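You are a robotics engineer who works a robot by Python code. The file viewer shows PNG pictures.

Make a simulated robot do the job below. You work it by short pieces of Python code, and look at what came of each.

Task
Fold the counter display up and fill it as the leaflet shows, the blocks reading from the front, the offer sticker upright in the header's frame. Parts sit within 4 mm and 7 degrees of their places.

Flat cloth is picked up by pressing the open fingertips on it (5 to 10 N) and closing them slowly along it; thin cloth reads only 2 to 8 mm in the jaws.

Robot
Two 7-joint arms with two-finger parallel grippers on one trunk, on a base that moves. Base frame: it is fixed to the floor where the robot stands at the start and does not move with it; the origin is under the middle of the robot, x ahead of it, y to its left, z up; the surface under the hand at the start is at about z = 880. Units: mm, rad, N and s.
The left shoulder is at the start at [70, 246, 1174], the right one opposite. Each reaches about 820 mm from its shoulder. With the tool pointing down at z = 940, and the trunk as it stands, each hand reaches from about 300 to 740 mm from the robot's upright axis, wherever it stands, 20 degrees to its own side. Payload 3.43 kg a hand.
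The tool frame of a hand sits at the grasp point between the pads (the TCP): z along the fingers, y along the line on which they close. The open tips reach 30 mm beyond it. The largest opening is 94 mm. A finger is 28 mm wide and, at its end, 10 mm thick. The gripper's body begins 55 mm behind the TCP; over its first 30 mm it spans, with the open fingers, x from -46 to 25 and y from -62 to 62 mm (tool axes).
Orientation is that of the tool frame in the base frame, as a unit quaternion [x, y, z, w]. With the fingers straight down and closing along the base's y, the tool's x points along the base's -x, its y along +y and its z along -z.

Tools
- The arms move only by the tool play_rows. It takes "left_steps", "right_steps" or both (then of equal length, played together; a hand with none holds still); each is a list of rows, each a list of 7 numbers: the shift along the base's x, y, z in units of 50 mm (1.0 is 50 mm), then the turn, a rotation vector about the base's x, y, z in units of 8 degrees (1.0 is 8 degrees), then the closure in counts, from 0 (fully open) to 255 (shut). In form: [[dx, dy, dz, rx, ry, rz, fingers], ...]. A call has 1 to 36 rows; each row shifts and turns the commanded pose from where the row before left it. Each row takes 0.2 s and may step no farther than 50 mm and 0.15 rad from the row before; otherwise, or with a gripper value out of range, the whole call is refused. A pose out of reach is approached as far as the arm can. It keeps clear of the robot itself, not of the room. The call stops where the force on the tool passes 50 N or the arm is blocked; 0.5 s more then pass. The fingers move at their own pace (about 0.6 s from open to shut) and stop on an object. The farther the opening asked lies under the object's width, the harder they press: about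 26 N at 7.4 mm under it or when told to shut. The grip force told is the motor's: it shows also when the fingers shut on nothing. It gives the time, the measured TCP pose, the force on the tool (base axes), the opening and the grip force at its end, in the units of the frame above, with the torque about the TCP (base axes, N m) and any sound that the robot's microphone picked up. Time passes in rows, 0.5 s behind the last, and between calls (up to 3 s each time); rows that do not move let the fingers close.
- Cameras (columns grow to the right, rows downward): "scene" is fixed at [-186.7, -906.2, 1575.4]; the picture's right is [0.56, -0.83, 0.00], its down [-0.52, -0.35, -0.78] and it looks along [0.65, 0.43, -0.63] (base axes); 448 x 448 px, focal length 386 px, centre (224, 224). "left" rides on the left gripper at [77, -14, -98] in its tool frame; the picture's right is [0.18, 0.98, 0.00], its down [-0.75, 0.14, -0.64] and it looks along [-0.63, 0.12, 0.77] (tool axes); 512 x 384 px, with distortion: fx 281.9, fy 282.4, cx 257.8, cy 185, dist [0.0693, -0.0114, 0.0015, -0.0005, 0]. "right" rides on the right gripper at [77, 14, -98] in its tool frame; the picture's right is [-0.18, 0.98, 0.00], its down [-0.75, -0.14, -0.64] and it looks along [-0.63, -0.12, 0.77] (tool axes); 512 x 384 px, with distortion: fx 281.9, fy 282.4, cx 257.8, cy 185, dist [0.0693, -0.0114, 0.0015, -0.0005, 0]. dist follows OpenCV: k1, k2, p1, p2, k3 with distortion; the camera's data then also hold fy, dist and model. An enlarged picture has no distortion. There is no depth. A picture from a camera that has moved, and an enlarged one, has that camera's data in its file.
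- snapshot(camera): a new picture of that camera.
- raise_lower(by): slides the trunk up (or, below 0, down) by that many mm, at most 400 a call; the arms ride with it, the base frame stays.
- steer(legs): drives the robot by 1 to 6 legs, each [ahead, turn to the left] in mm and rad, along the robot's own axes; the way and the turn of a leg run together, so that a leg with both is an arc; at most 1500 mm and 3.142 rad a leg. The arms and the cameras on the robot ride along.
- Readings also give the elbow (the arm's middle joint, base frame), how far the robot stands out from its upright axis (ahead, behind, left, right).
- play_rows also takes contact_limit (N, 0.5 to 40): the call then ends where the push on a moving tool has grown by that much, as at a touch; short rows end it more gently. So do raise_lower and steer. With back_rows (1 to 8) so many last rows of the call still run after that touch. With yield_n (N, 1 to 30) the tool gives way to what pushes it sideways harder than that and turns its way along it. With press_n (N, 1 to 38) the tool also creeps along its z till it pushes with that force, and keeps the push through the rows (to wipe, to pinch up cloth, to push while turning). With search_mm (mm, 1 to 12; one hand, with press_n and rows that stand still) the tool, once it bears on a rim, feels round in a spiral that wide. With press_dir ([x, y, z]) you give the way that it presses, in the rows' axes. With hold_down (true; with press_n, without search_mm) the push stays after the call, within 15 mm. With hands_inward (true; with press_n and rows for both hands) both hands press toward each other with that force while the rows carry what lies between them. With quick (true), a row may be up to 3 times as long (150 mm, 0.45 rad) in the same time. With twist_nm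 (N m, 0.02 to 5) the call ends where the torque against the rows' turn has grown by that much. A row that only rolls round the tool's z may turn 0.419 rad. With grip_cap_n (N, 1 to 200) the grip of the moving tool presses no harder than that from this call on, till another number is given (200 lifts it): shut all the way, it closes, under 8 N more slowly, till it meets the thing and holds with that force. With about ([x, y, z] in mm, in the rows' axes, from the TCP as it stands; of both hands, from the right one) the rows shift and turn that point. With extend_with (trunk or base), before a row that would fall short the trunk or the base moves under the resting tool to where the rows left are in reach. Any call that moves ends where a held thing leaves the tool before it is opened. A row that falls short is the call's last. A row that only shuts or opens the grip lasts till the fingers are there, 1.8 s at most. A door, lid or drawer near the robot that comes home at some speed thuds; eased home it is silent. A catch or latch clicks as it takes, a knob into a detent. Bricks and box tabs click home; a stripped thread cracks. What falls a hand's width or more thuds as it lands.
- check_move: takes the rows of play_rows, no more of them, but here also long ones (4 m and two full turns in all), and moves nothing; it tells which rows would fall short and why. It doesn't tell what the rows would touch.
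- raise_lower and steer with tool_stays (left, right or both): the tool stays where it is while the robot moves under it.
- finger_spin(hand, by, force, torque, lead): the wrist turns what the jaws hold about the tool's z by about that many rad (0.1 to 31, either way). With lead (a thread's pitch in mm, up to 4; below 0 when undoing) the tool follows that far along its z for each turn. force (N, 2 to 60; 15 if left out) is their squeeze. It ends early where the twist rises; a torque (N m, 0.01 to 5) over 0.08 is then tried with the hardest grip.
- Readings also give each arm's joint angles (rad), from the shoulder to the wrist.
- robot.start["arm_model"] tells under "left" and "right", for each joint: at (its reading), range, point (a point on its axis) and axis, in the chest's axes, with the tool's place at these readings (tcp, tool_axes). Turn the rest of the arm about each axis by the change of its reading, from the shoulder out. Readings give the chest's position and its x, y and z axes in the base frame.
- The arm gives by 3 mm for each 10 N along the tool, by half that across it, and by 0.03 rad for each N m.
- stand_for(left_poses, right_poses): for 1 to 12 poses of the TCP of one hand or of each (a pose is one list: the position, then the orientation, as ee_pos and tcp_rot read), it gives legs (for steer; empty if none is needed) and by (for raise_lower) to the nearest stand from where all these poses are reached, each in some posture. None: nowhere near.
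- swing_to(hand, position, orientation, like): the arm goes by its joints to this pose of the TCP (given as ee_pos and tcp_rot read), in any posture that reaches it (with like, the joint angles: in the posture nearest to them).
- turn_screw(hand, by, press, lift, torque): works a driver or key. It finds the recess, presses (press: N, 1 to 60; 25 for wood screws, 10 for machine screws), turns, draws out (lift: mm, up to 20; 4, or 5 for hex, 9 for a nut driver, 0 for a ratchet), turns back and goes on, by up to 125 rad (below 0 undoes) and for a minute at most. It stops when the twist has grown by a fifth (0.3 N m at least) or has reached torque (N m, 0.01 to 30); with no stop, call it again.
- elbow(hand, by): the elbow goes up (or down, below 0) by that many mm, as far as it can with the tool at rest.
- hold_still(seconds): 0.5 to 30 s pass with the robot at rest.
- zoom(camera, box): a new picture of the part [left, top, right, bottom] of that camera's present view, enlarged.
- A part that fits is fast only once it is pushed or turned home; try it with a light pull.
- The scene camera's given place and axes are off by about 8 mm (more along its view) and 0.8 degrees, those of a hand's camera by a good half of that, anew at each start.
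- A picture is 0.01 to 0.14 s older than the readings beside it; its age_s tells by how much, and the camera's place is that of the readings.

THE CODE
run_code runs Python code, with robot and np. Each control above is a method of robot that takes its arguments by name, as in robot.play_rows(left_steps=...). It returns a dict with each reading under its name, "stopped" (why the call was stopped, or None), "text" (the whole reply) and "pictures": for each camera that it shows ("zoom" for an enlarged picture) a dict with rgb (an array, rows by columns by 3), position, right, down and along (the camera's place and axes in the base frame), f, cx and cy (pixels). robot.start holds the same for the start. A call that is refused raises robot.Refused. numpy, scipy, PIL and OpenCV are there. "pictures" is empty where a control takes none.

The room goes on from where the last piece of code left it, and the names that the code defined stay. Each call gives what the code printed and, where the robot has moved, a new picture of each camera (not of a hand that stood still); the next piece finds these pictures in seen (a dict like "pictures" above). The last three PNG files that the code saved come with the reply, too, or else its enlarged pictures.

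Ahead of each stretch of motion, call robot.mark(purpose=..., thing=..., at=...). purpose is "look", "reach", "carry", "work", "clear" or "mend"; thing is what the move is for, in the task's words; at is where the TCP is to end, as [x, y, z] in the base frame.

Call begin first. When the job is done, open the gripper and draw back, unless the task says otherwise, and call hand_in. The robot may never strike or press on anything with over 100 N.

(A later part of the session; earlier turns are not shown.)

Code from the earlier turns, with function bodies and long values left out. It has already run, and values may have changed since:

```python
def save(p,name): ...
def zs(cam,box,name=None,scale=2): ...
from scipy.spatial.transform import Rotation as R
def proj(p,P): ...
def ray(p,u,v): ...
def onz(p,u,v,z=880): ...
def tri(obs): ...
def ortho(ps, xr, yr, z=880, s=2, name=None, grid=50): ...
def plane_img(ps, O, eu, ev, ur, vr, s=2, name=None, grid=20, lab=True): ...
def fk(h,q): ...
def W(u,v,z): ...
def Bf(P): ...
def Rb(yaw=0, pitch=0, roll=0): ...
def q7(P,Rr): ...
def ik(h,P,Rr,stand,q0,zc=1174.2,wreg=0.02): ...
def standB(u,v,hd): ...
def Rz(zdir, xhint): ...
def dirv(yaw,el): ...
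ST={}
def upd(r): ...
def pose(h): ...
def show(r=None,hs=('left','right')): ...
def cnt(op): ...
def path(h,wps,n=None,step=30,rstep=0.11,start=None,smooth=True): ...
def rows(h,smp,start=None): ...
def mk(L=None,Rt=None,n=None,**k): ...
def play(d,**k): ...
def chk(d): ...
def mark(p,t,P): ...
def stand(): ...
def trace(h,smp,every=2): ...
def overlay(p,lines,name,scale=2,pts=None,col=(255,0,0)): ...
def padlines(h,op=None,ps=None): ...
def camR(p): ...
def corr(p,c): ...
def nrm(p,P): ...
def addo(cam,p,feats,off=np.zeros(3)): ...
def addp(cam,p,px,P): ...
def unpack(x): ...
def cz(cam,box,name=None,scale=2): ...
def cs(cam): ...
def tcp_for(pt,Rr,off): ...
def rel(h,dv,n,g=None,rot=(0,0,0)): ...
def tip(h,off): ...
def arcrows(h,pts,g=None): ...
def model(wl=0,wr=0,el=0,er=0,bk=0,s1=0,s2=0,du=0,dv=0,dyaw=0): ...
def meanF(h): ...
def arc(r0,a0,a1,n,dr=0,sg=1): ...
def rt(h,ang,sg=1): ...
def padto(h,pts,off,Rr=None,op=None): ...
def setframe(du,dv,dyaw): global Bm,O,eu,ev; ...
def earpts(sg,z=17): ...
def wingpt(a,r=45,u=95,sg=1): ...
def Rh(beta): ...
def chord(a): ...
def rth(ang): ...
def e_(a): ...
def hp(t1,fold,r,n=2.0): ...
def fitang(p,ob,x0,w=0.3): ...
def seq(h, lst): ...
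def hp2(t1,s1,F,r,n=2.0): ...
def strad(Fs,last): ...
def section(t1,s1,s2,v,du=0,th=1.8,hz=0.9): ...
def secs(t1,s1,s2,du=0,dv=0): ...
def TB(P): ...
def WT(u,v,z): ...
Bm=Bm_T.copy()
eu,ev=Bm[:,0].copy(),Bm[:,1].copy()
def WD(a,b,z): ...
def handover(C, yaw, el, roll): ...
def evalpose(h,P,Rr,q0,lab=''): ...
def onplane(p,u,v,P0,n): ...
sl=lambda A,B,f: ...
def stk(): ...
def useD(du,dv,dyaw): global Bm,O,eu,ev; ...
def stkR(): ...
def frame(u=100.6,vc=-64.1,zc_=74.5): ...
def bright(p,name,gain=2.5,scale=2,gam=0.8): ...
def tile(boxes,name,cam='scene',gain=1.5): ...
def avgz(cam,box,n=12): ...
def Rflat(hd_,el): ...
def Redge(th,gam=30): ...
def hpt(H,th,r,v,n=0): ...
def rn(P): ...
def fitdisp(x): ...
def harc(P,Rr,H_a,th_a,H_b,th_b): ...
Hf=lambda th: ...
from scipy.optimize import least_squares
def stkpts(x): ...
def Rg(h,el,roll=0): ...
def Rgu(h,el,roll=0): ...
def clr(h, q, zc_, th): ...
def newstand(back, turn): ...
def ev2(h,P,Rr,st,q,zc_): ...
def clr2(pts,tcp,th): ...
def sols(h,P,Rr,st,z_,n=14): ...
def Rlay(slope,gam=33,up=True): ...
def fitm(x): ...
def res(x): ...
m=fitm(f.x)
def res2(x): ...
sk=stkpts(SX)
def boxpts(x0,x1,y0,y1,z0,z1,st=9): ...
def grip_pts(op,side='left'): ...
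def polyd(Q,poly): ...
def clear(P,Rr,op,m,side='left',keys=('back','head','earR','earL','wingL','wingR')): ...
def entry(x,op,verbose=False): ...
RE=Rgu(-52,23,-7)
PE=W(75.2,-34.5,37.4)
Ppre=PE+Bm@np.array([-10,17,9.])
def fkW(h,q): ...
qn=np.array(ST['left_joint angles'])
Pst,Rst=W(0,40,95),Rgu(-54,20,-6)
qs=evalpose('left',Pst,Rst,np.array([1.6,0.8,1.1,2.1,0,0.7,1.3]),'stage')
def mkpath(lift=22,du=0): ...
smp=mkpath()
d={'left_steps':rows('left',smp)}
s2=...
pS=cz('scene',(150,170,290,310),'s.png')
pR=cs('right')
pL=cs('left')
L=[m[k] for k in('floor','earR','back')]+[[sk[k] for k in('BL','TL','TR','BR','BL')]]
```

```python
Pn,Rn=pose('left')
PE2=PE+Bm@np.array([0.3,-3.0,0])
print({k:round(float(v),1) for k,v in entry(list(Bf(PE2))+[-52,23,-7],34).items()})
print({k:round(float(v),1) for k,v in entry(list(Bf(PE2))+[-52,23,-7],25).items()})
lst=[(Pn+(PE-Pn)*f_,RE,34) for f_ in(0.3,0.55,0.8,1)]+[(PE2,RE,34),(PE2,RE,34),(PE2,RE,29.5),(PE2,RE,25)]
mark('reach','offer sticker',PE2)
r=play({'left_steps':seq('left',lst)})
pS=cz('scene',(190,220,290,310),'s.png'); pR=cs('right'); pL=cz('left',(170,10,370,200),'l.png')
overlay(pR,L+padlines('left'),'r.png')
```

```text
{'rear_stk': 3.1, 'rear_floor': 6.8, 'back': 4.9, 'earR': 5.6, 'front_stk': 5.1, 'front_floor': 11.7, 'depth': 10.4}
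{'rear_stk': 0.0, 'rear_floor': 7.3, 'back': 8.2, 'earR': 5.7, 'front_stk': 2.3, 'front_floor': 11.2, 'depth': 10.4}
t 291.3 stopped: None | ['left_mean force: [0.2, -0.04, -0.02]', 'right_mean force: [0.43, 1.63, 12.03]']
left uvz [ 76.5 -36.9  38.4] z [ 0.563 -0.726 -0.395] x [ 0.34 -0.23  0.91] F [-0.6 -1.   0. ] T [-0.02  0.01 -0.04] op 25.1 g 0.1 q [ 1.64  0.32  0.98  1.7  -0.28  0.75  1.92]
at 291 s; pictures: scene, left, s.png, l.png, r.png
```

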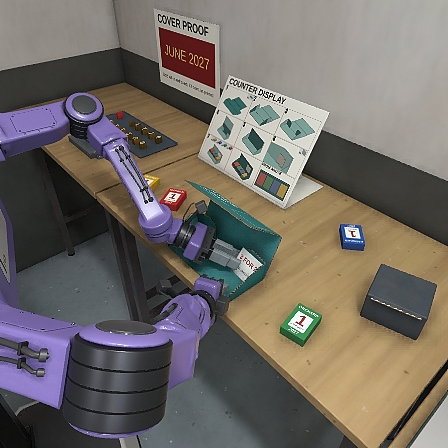

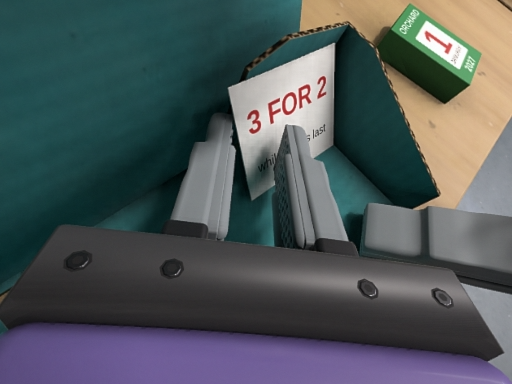

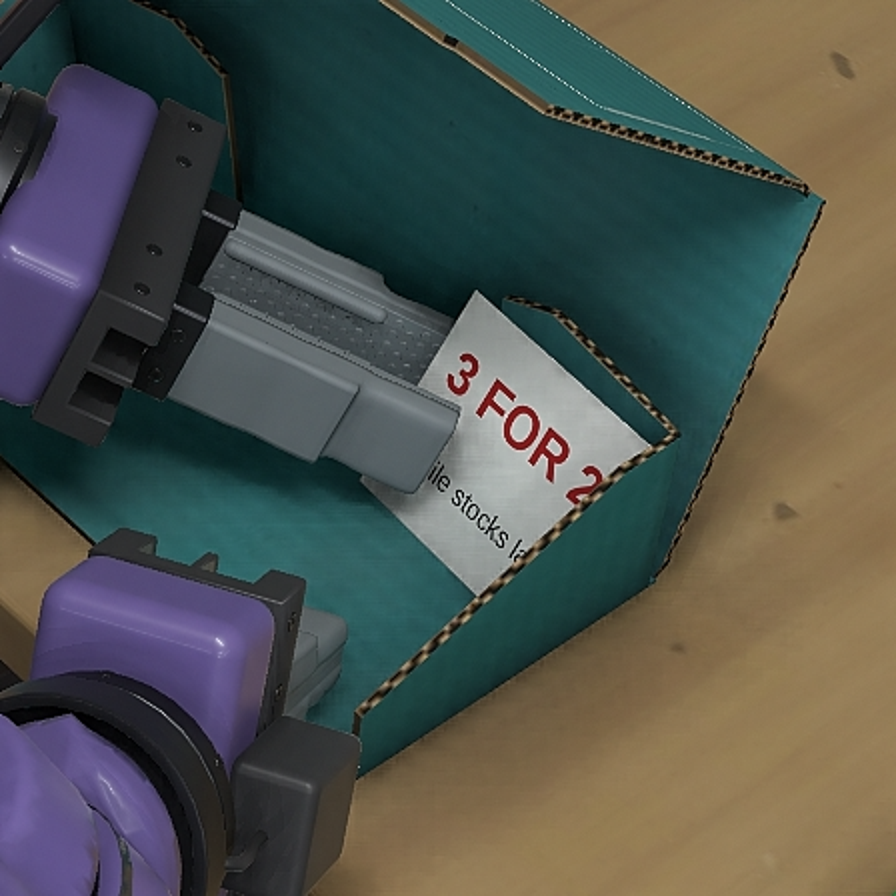

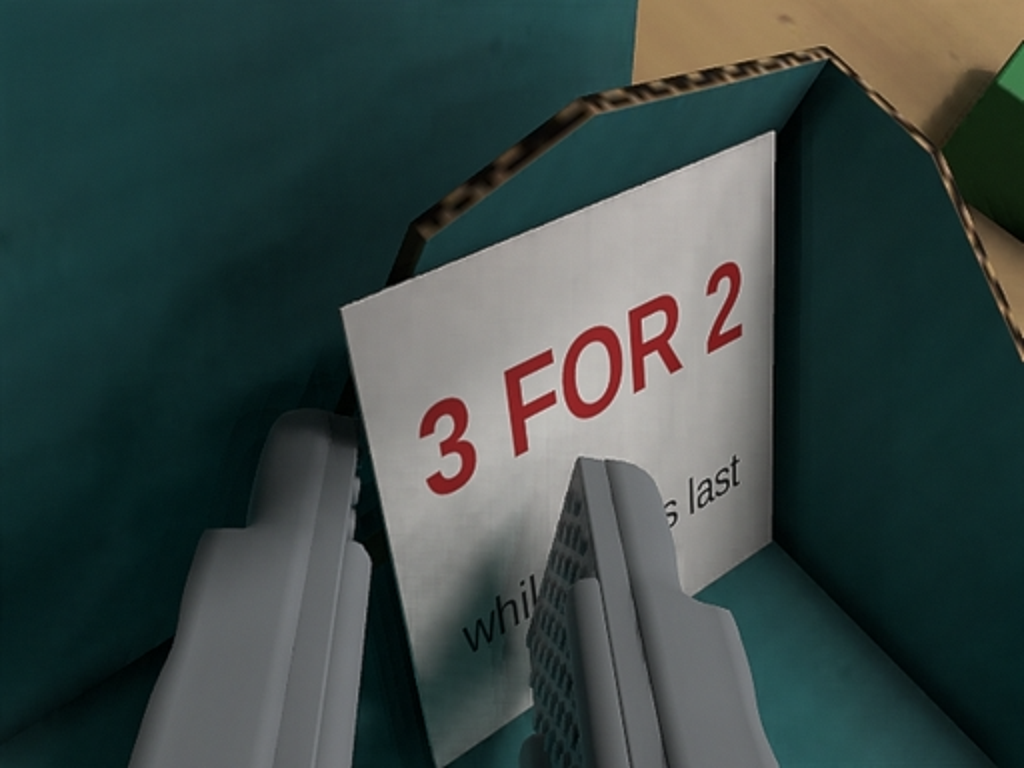

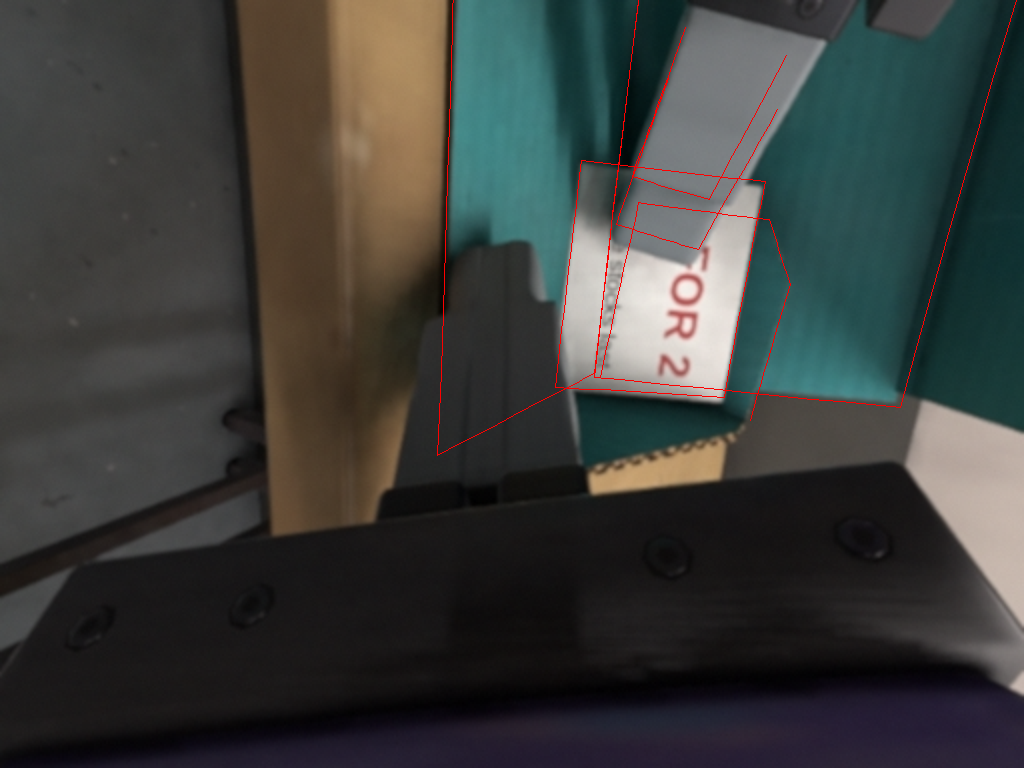

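```python
Pg0,Rg0=pose('left')
def arcP(psi,c,e,z):
    a,b=np.radians(psi-3.8),np.radians(3.8)
    d=np.array([-76*(np.sin(a)+np.sin(b)),-76*(np.cos(b)-np.cos(a)),z])+c*np.array([.79,.62,0])+e*np.array([.616,-.788,0])
    return Pg0+Bm@d
keys=[(0,0,0,0),(9,1,1.5,1),(18,2,2.5,2.5),(26,3,3,5),(32,4,3,7.5),(36,5,3,10),(38,5.5,3,12),(39,6,3,13)]
gaps=[25,21.5,18,14.5,11,7.5,4,0]
lst=[]
for i in range(1,4):
    a,b=np.array(keys[i-1],float),np.array(keys[i],float)
    lst+=[(arcP(*(a+b)/2),Rg0,gaps[i-1]),(arcP(*b),Rg0,gaps[i-1])]
lst+=[(arcP(*keys[3]),Rg0,gaps[3])]
mark('reach','offer sticker',arcP(*keys[-1]))
r=play({'left_steps':seq('left',lst)})
pS=cz('scene',(190,220,290,310),'s.png'); pR=cs('right'); pL=cz('left',(170,10,370,200),'l.png')
overlay(pR,L+padlines('left'),'r.png')
```

```text
t 293.7 stopped: None | []
left uvz [ 48.  -43.3  44. ] z [ 0.564 -0.728 -0.39 ] x [ 0.34 -0.23  0.91] F [-0.3 -0.2  1.1] T [ 0.03 -0.    0.  ] op 14.2 g 0.1 q [ 1.65  0.3   0.98  1.78 -0.28  0.86  1.89]
at 294 s; pictures: scene, left, s.png, l.png, r.png
```

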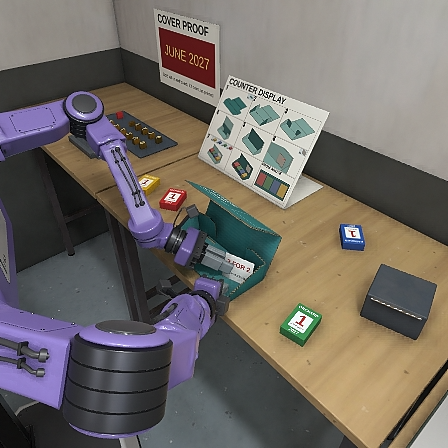

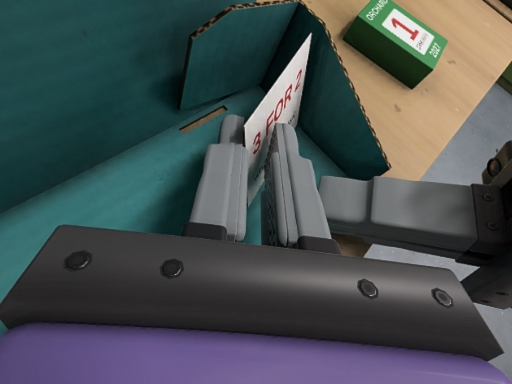

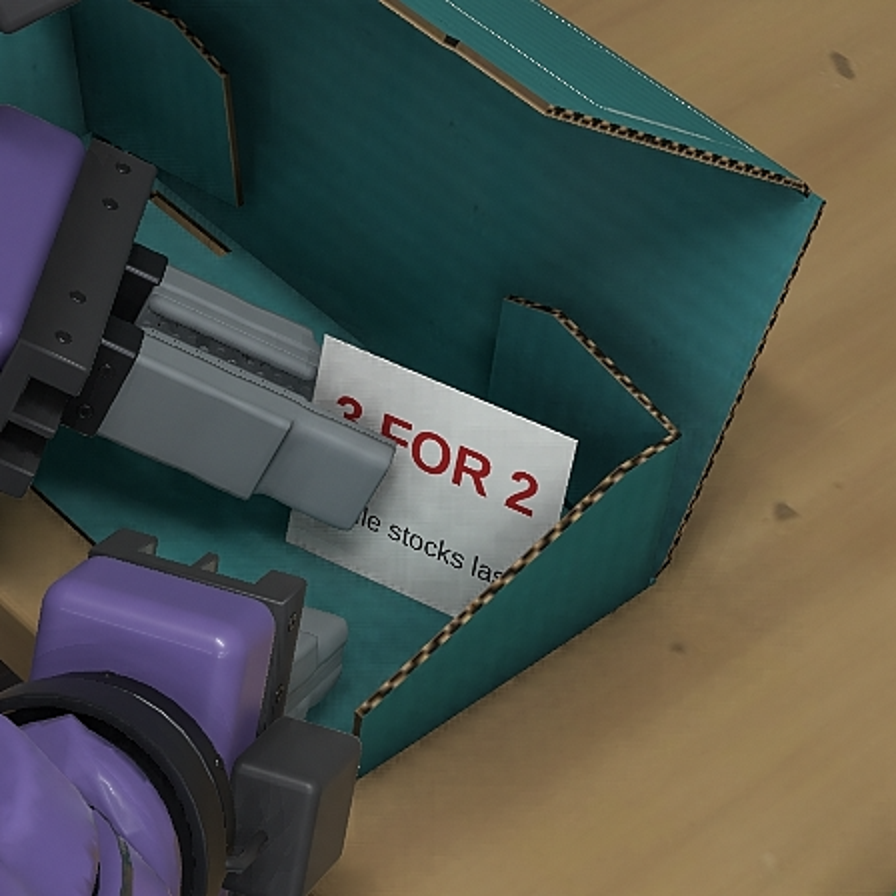

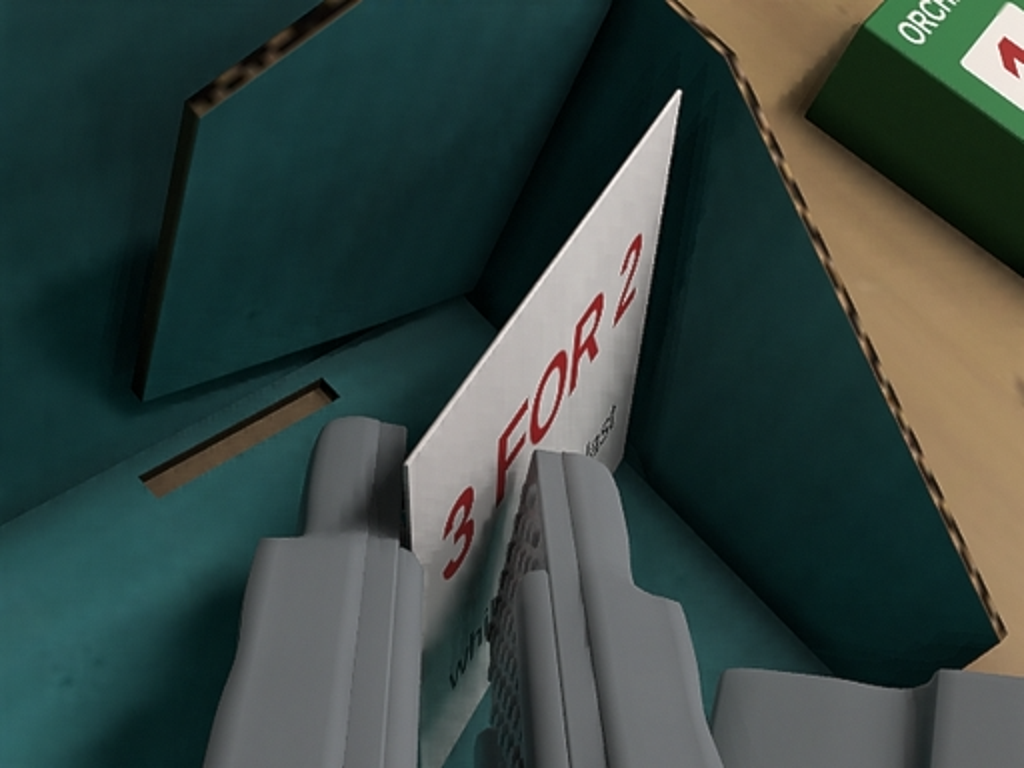

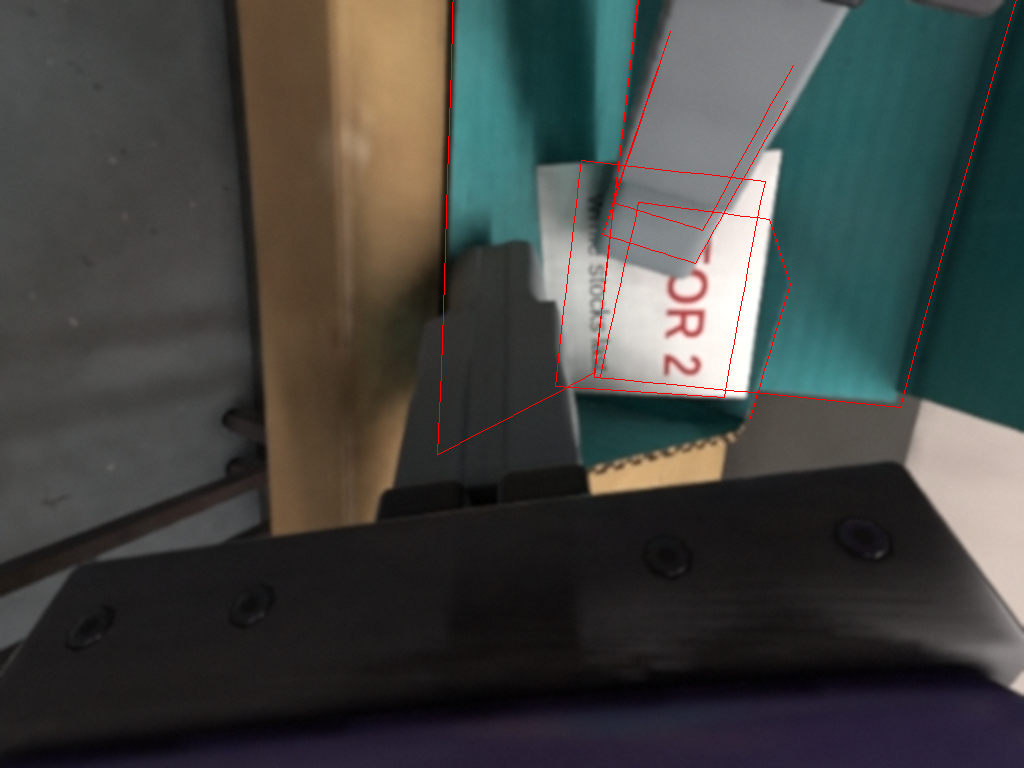

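```python
obs=[(pR,'BL',537/2,166/2),(pR,'TL',781/2,150/2),(pR,'TR',747/2,399/2),(pS,'TL',325/2,334/2),(pS,'TR',579/2,440/2),(pS,'BL',285/2,541/2),(pL,'TL',406/2,461/2),(pL,'TR',681/2,89/2),(pL,'BR',623/2,460/2)]
def res3(x):
    s=stkpts(x); r=[]
    for p,k,u,v in obs: r+=list(np.cross(s[k]-p['position'],ray(p,u,v)))
    return r
f=least_squares(res3,[70,-85,33,20,20,0]); SX=f.x; print(np.round(f.x,1),np.round(np.abs(f.fun).max(),1))
sk=stkpts(SX); Pn,Rn=pose('left')
for k,v in sk.items(): print(k,np.round(Bf(v),1),'tool',np.round(Rn.inv().apply(v-Pn),1))
```

```text
[ 65.4 -82.3  32.5  17.9  18.3   0.2] 0.8
BL [ 44.2 -49.1   2.2] tool [-38.2   1.8  18.3]
TL [ 63.4 -43.1  63. ] tool [22.4 -9.5  1.1]
TR [  86.6 -115.4   62.8] tool [46.6 19.7 66.9]
BR [  67.4 -121.5    2. ] tool [-14.   31.   84.2]
at 294 s; pictures: none, as the robot has not moved
```

```python
Pn,Rn=pose('left'); bk=Bm@np.array([-.616,.788,0]); up=np.array([0,0,1.])
lst=[(Pn+bk*4,Rn,14.5),(Pn+bk*8,Rn,14.5),(Pn+bk*11,Rn,14.5),(Pn+bk*11,Rn,14.5),(Pn+bk*11-eu*1+up*0.5,Rn,14.5),(Pn+bk*11-eu*2+up*1.5,Rn,10.5),(Pn+bk*11-eu*2.5+up*2.5,Rn,10.5),(Pn+bk*11-eu*3+up*3.5,Rn,7),(Pn+bk*11-eu*3+up*4.5,Rn,7),(Pn+bk*11-eu*3+up*5,Rn,3.6),(Pn+bk*11-eu*3+up*5.5,Rn,3.6),(Pn+bk*11-eu*3+up*6,Rn,0),(Pn+bk*11-eu*3+up*6,Rn,0),(Pn+bk*11-eu*3+up*6,Rn,0)]
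mark('reach','offer sticker',lst[-1][0])
r=play({'left_steps':seq('left',lst)})
pS=cz('scene',(190,220,290,310),'s.png'); pR=cs('right'); pL=cz('left',(170,10,370,200),'l.png')
overlay(pR,padlines('left'),'r.png')
```

```text
t 298.0 stopped: None | ['left_mean force: [0.23, -0.11, 1.54]', 'right_mean force: [1.23, 0.66, 12.68]']
left uvz [ 37.4 -34.9  48.9] z [ 0.567 -0.726 -0.39 ] x [ 0.34 -0.23  0.91] F [-0.3 -1.   2.1] T [-0.02  0.01  0.03] op 0.0 g 25.2 q [ 1.66  0.32  0.97  1.83 -0.31  0.9   1.88]
at 298 s; pictures: scene, left, s.png, l.png, r.png
```

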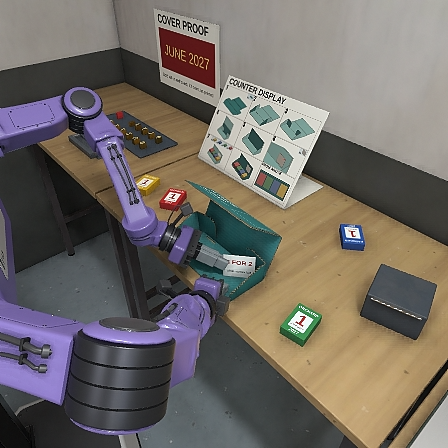

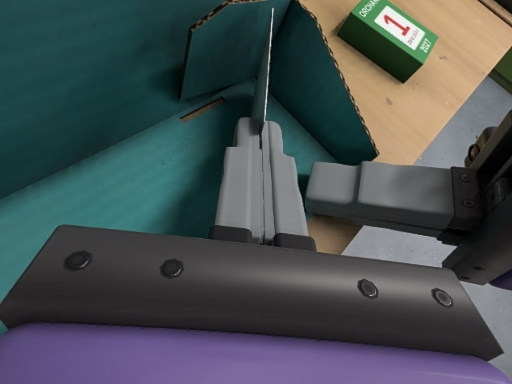

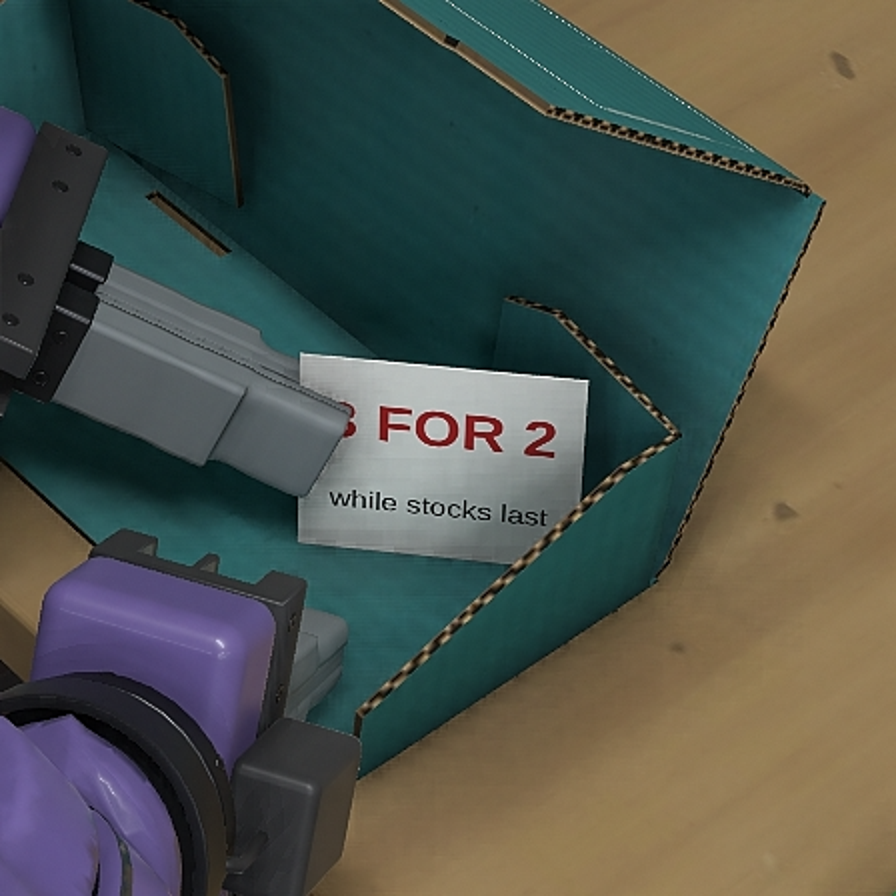

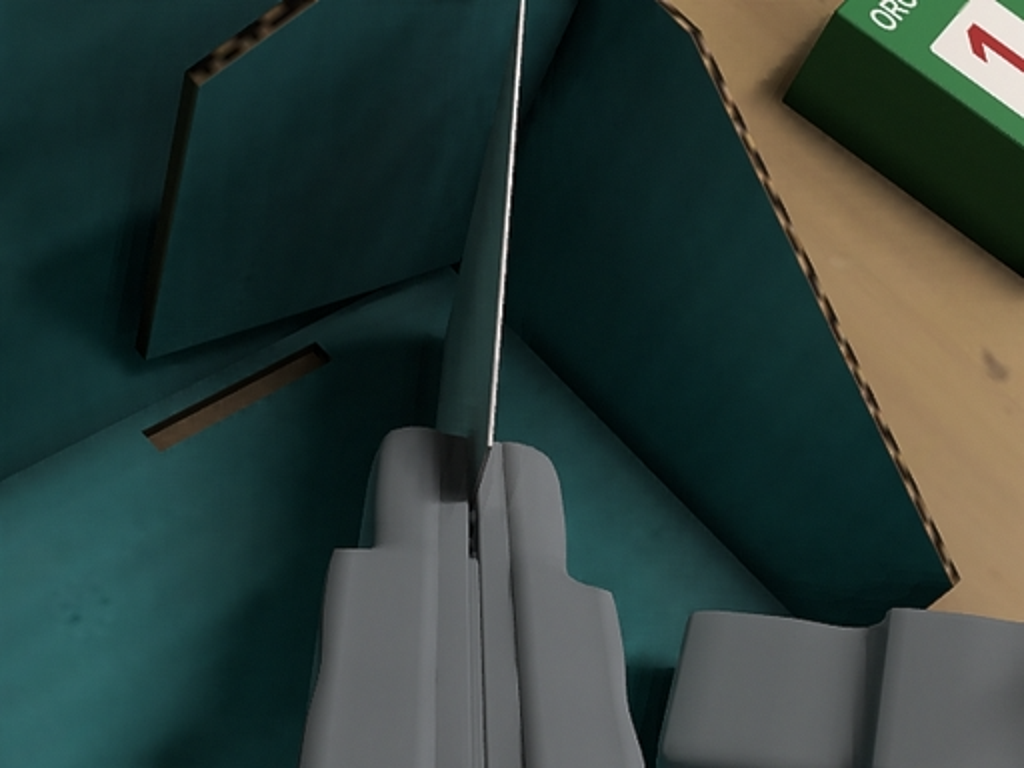

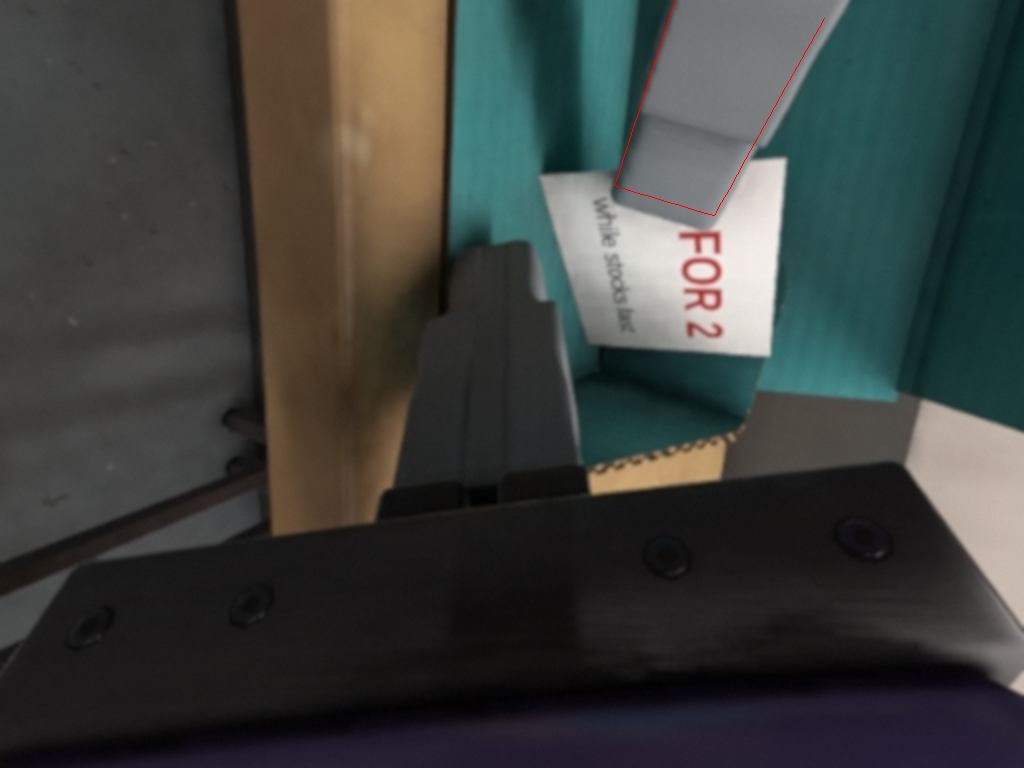

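```python
obs=[(pR,'BL',541/2,175/2),(pR,'TL',787/2,157/2),(pR,'TR',770/2,356/2),(pR,'BR',591/2,344/2),(pS,'TL',300/2,352/2),(pS,'TR',589/2,380/2),(pS,'BL',298/2,541/2),(pL,'TL',491/2,446/2)]
f=least_squares(res3,[70,-85,33,38,7,0]); SX=f.x; print(np.round(f.x,1),np.round(np.abs(f.fun).max(),1))
sk=stkpts(SX); Pn,Rn=pose('left')
for k,v in sk.items(): print(k,np.round(Bf(v),1),'tool',np.round(Rn.inv().apply(v-Pn),1))
# planar in-hand fit: centre (x,z) and angle
def inhand(x):
    a=np.radians(x[2]); rt=np.array([np.sin(a),0,np.cos(a)]); tp=np.array([np.cos(a),0,-np.sin(a)]); c=np.array([x[0],0,x[1]])
    return {'BL':c-38*rt-32*tp,'TL':c-38*rt+32*tp,'TR':c+38*rt+32*tp,'BR':c+38*rt-32*tp}
def res4(x):
    s=inhand(x); r=[]
    for p,k,u,v in obs: r+=list(np.cross(Pn+Rn.apply(s[k])-p['position'],ray(p,u,v)))
    return r
f=least_squares(res4,[10,60,22]); IH=f.x; print(np.round(f.x,1),np.round(np.abs(f.fun).max(),1)); print({k:np.round(v,1) for k,v in inhand(IH).items()})
```

```text
[ 73.4 -78.1  35.   40.8   6.4  -0.6] 1.4
BL [ 46.  -51.9   2.8] tool [-35.3  -0.8  35.2]
TL [ 51.  -46.7  66.4] tool [23.3 -0.6  9.5]
TR [ 100.7 -104.2   67.2] tool [53.8 -0.5 79.1]
BR [  95.7 -109.4    3.6] tool [ -4.8  -0.8 104.8]
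[ 9.3 56.8 23.6] 1.1
{'BL': array([-35.2,   0. ,  34.8]), 'TL': array([23.5,  0. ,  9.2]), 'TR': array([53.9,  0. , 78.9]), 'BR': array([ -4.8,   0. , 104.4])}
at 298 s; pictures: none, as the robot has not moved
```

```python
aIH=IH[2]; cIH=np.array([IH[0],0,IH[1]])
def stkW(P,Rr): 
    s=inhand(IH); return {k:P+Rr.apply(v) for k,v in s.items()}
def stkclr(P,Rr,m):
    s=stkW(P,Rr); g=np.linspace(0,1,7); Q=np.array([s['BL']+a*(s['BR']-s['BL'])+b*(s['TL']-s['BL']) for a in g for b in g])
    d={k:polyd(Q,m[k]).min()-1.4 for k in('back','head','earR','earL','wingL','wingR')}; d['floor']=Bf(Q)[:,2].min()-3; k=min(d,key=d.get); return (round(float(d[k]),1),k)
RL=Rlay(40,aIH); Pn,Rn=pose('left')
Pwait=W(105,130,275)
wL=[(Pn+Bm@[-4,4,12],Rn,0),(W(2,5,95),Rn,0),(W(-22,45,160),sl(Rn,RL,0.15),0),(W(5,95,245),sl(Rn,RL,0.5),0),(Pwait,RL,0)]
sL=path('left',wL,step=28)
for P,Rr,g in sL: print(np.round(Bf(P)),[(float(a),b) for a,b in clear(P,Rr,0,m).values()],stkclr(P,Rr,m))
c=chk({'left_steps':rows('left',sL+path('left',[(W(105.7,-32.3,183.4),RL,0)],start=(Pwait,RL)))})
# right hand on the free edge
Hh=Bf(m['head']); print(np.round(Hh,1))
```

```text
[ 27. -24.  70.] [(41.8, 'floor'), (25.9, 'head')] (21.1, 'earR')
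[10. -5. 85.] [(56.7, 'floor'), (44.9, 'wingL')] (36.7, 'floor')
[ -3.  12. 104.] [(74.2, 'floor'), (52.3, 'wingL')] (53.4, 'floor')
[-13.  26. 127.] [(77.5, 'head'), (55.8, 'head')] (45.9, 'head')
[-20.  40. 150.] [(69.7, 'head'), (54.7, 'head')] (35.3, 'head')
[-23.  51. 172.] [(64.0, 'head'), (56.2, 'head')] (26.9, 'head')
[-21.  64. 193.] [(58.9, 'head'), (60.6, 'head')] (21.0, 'head')
[-15.  76. 214.] [(55.8, 'head'), (69.0, 'head')] (20.4, 'head')
[ -6.  86. 231.] [(55.1, 'head'), (78.4, 'head')] (22.6, 'head')
[  3.  94. 243.] [(54.7, 'head'), (84.9, 'head')] (23.5, 'head')
[ 13.  99. 251.] [(52.9, 'head'), (87.9, 'head')] (21.9, 'head')
[ 25. 104. 257.] [(51.7, 'head'), (91.7, 'head')] (20.4, 'head')
[ 38. 109. 263.] [(51.5, 'head'), (96.8, 'head')] (20.4, 'head')
[ 53. 114. 268.] [(53.0, 'head'), (103.1, 'head')] (19.9, 'head')
[ 69. 119. 272.] [(56.0, 'head'), (110.5, 'head')] (21.1, 'head')
[ 86. 125. 274.] [(60.3, 'head'), (119.1, 'head')] (23.6, 'head')
[105. 130. 275.] [(66.1, 'head'), (128.9, 'head')] (26.6, 'head')
24 rows: every row is in reach
[[ 159.7  120.2  117.8]
 [  67.   118.5  186.9]
 [  63.8 -118.5  186.9]
 [ 156.4 -122.8  117.8]
 [ 159.7  120.2  117.8]]
at 298 s; pictures: scene
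```

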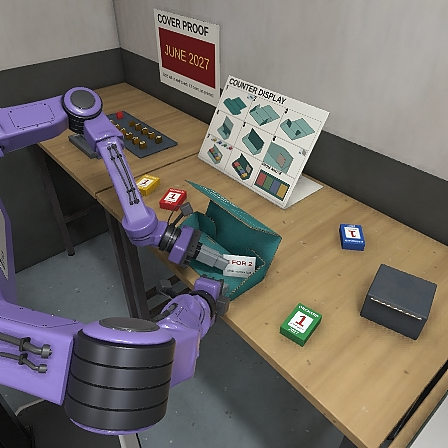

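```python
def Rfree(th,hd=24,yaw=-0.8): return R.from_rotvec([0,0,np.radians(yaw)])*R.from_rotvec(Bm@np.array([0,np.radians(th-90),0]))*Rflat(hd,0)
thn=126.7; RF=Rfree(thn); Hn=np.array([156.9,117.8])
tipF=hpt(Hn,thn,115.6-11.5,-99); PF=tcp_for(tipF,RF,(0,0,30)); print(np.round(tipF,1),np.round(Bf(PF),1))
zF=RF.apply([0,0,1]); Pr,Rr0=pose('right')
wR=[(Pr+Bm@[-3,-1,10],Rr0,0),(W(-30,-116,85),sl(Rr0,RF,0.3),8),(W(-22,-130,195),sl(Rr0,RF,0.8),22),(PF-zF*58+[0,0,-2],RF,26),(PF-zF*30,RF,26)]
sR=path('right',wR,n=len(sL)-2)
sR=[(Pr,Rr0,255)]*2+sR
for P,Rr,g in sR: print(np.round(Bf(P)),[(float(a),b) for a,b in clear(P,Rr,94*(1-g/255),m,'right').values()])
d={'left_steps':rows('left',sL),'right_steps':rows('right',sR)}; c=chk(d)
```

```text
[ 73.4 -99.  180. ] [  51.3 -110.9  196.4]
[ -5. -95.  25.] [(-1.5, 'floor'), (-5.7, 'floor')]
[ -5. -95.  25.] [(-1.5, 'floor'), (-5.7, 'floor')]
[-10. -97.  40.] [(13.7, 'floor'), (9.9, 'floor')]
[ -18. -103.   55.] [(15.6, 'wingR'), (23.7, 'floor')]
[ -26. -110.   69.] [(17.1, 'wingR'), (37.2, 'floor')]
[ -30. -116.   83.] [(26.9, 'wingR'), (51.3, 'floor')]
[ -29. -118.   99.] [(39.9, 'wingR'), (66.8, 'floor')]
[ -28. -120.  116.] [(54.4, 'wingR'), (83.5, 'floor')]
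[ -28. -122.  134.] [(69.6, 'wingR'), (100.8, 'floor')]
[ -26. -124.  151.] [(63.8, 'head'), (106.5, 'head')]
[ -25. -126.  168.] [(53.9, 'head'), (113.5, 'head')]
[ -24. -128.  184.] [(48.3, 'head'), (121.2, 'head')]
[ -21. -131.  198.] [(46.9, 'head'), (127.9, 'head')]
[ -11. -134.  214.] [(44.8, 'head'), (129.7, 'head')]
[   3. -135.  225.] [(41.0, 'head'), (125.3, 'head')]
[  16. -131.  224.] [(31.2, 'head'), (114.1, 'head')]
[  29. -123.  213.] [(15.8, 'head'), (95.1, 'head')]
17 rows: every row is in reach
at 298 s; pictures: scene
```

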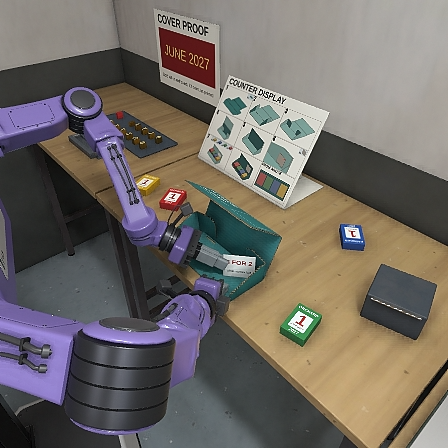

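```python
sL2=[(Pn+Bm@[-2,2,7],Rn,255)]+sL+[sL[-1]]
sR2=[sR[0]]+sR[:-1]+[((sR[-2][0]+sR[-1][0])/2,RF,sR[-1][2]),sR[-1]]
mark('carry','offer sticker',Pwait)
r=play({'left_steps':rows('left',sL2),'right_steps':rows('right',sR2)})
pS=cz('scene',(140,110,310,310),'s.png'); pR=cs('right'); pL=cs('left')
L=[m[k] for k in('floor','back','head')]
sw=stkW(*pose('left')); Ls=[[sw[k] for k in('BL','TL','TR','BR','BL')]]
overlay(pS,L+Ls,'s.png'); overlay(pR,L+Ls+padlines('right'),'r.png'); overlay(pL,L+Ls,'l.png')
```

```text
t 303.1 stopped: None | []
left uvz [102.5 128.8 274.5] z [-0.401 -0.699 -0.592] x [ 0.92 -0.31 -0.26] F [-0.8 -0.2 -0.5] T [ 0.01 -0.04  0.02] op 0.0 g 24.9 q [ 2.01  0.66  1.13  1.29  2.41  1.57 -0.01]
right uvz [  28.3 -123.6  206.5] z [ 0.732  0.395 -0.555] x [-0.31  0.92  0.24] F [-0.   0.4  0.1] T [-0.01  0.02 -0.01] op 26.2 g 0.1 q [ 2.63  0.76  0.35  2.09 -0.17 -0.05  1.  ]
at 303 s; pictures: scene, right, left, s.png, r.png, l.png
```

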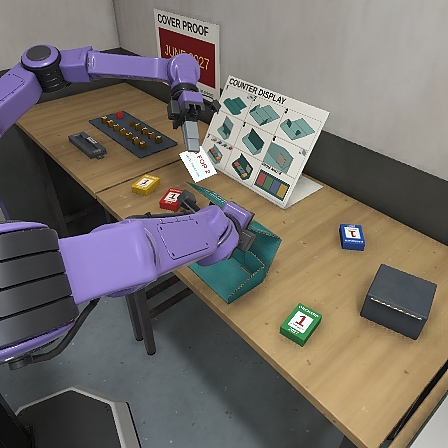

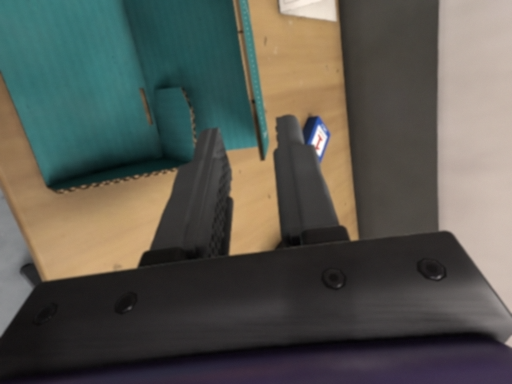

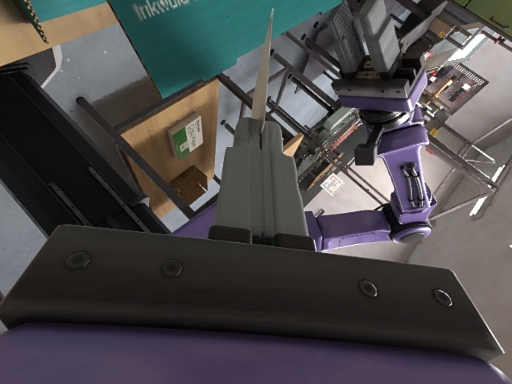

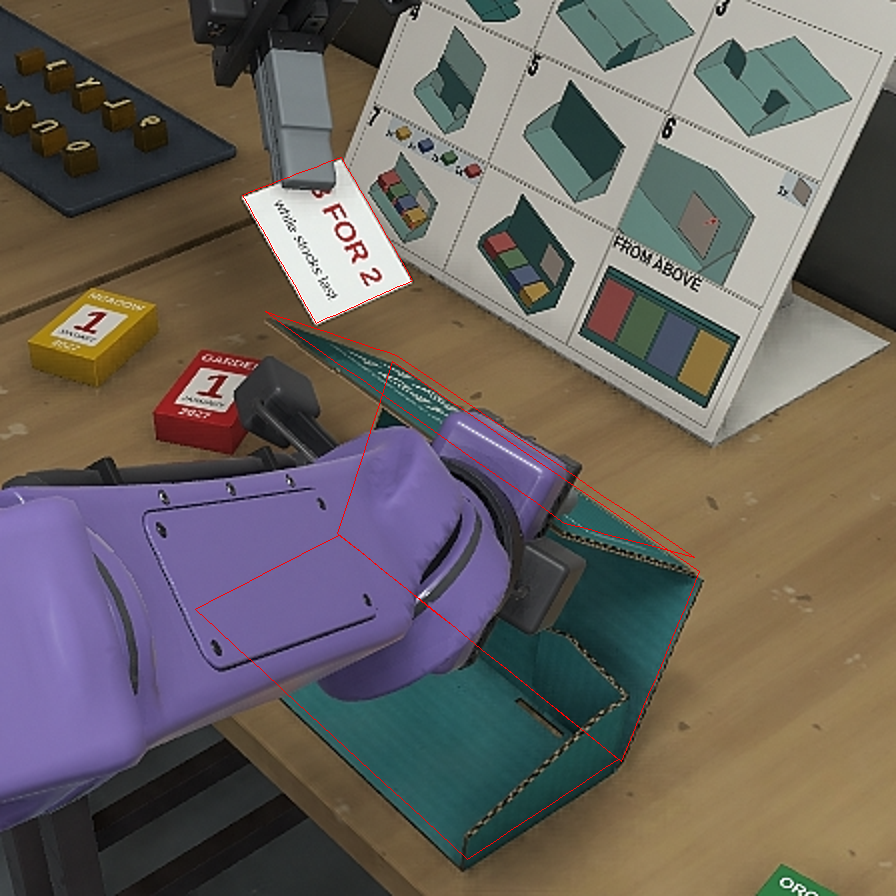

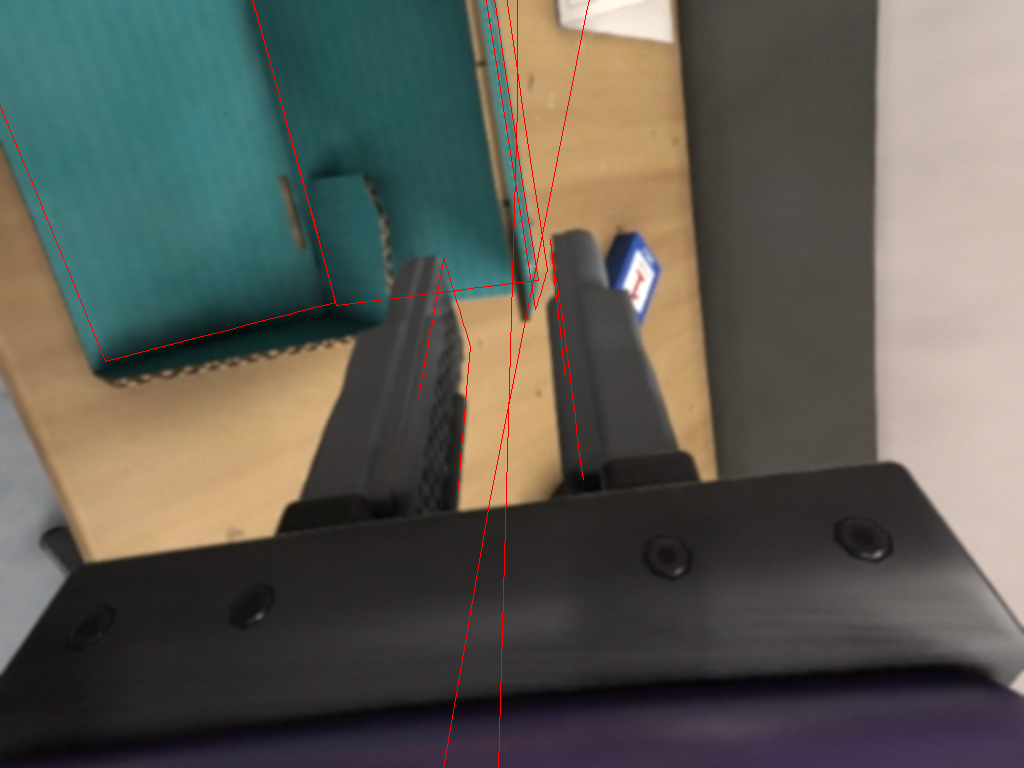

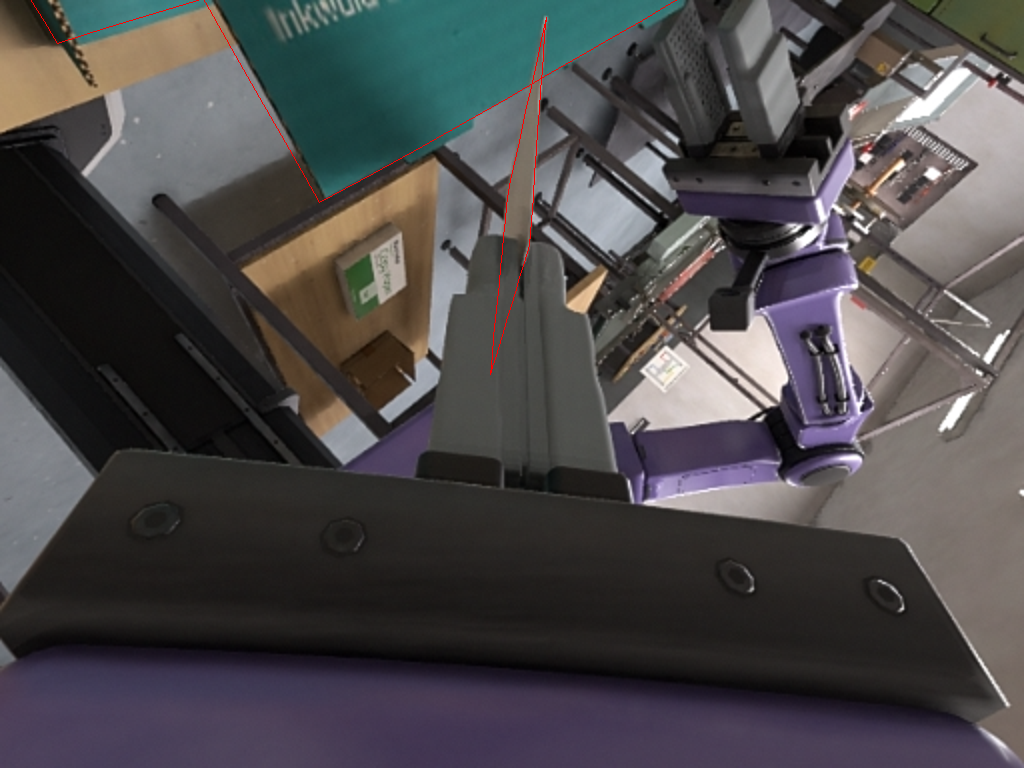

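```python
thn=125.5; RF=Rfree(thn); Hn=np.array([156.7,117.8])
PF=tcp_for(hpt(Hn,thn,115.6-11.5,-100),RF,(0,0,30)); zF=RF.apply([0,0,1])
lst=[(PF-zF*22,RF,26),(PF-zF*12,RF,26),(PF-zF*4,RF,22),(PF,RF,18),(PF,RF,12),(PF,RF,6),(PF,RF,0),(PF,RF,0)]
mark('reach','header',PF)
r=play({'right_steps':seq('right',lst)})
H1=Hn+np.array([-21.6,4.5]); P0r,R0r=pose('right'); lst=[]
for f_ in (0.06,0.18,0.34,0.5,0.66,0.82,0.94,1,1):
    P,Rr=harc(P0r,R0r,Hn,thn,Hn+(H1-Hn)*f_,thn+(90-thn)*f_); lst.append((P,Rr,0))
if 1<ST['right_opening']<5:
    mark('work','header',lst[-1][0])
    r=play({'right_steps':seq('right',lst)})
pS=cz('scene',(160,160,300,310),'s.png'); pR=cs('right'); pL=cs('left'); bright(pR,'r.png',1.3); bright(pL,'l.png',1.3)
```

```text
t 305.4 stopped: None | ['left_mean force: [0.14, 0.08, 0.07]', 'right_mean force: [0.09, 0.27, -0.14]']
right uvz [  50.4 -112.   193.1] z [ 0.745  0.398 -0.535] x [-0.32  0.92  0.24] F [ 0.3 -0.   0.1] T [-0.04  0.01  0.  ] op 2.1 g 26.4 q [ 2.52  0.73  0.44  2.03 -0.24 -0.    1.05]
t 307.6 stopped: None | []
right uvz [   2.9 -112.6  125.2] z [ 0.92   0.393 -0.004] x [-0.39  0.92  0.  ] F [-0.3 -0.5 -0.5] T [0.02 0.03 0.02] op 2.1 g 26.2 q [ 1.76  1.15  0.81  2.15 -1.36  0.74  0.81]
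at 308 s; pictures: scene, right, s.png, r.png, l.png
```

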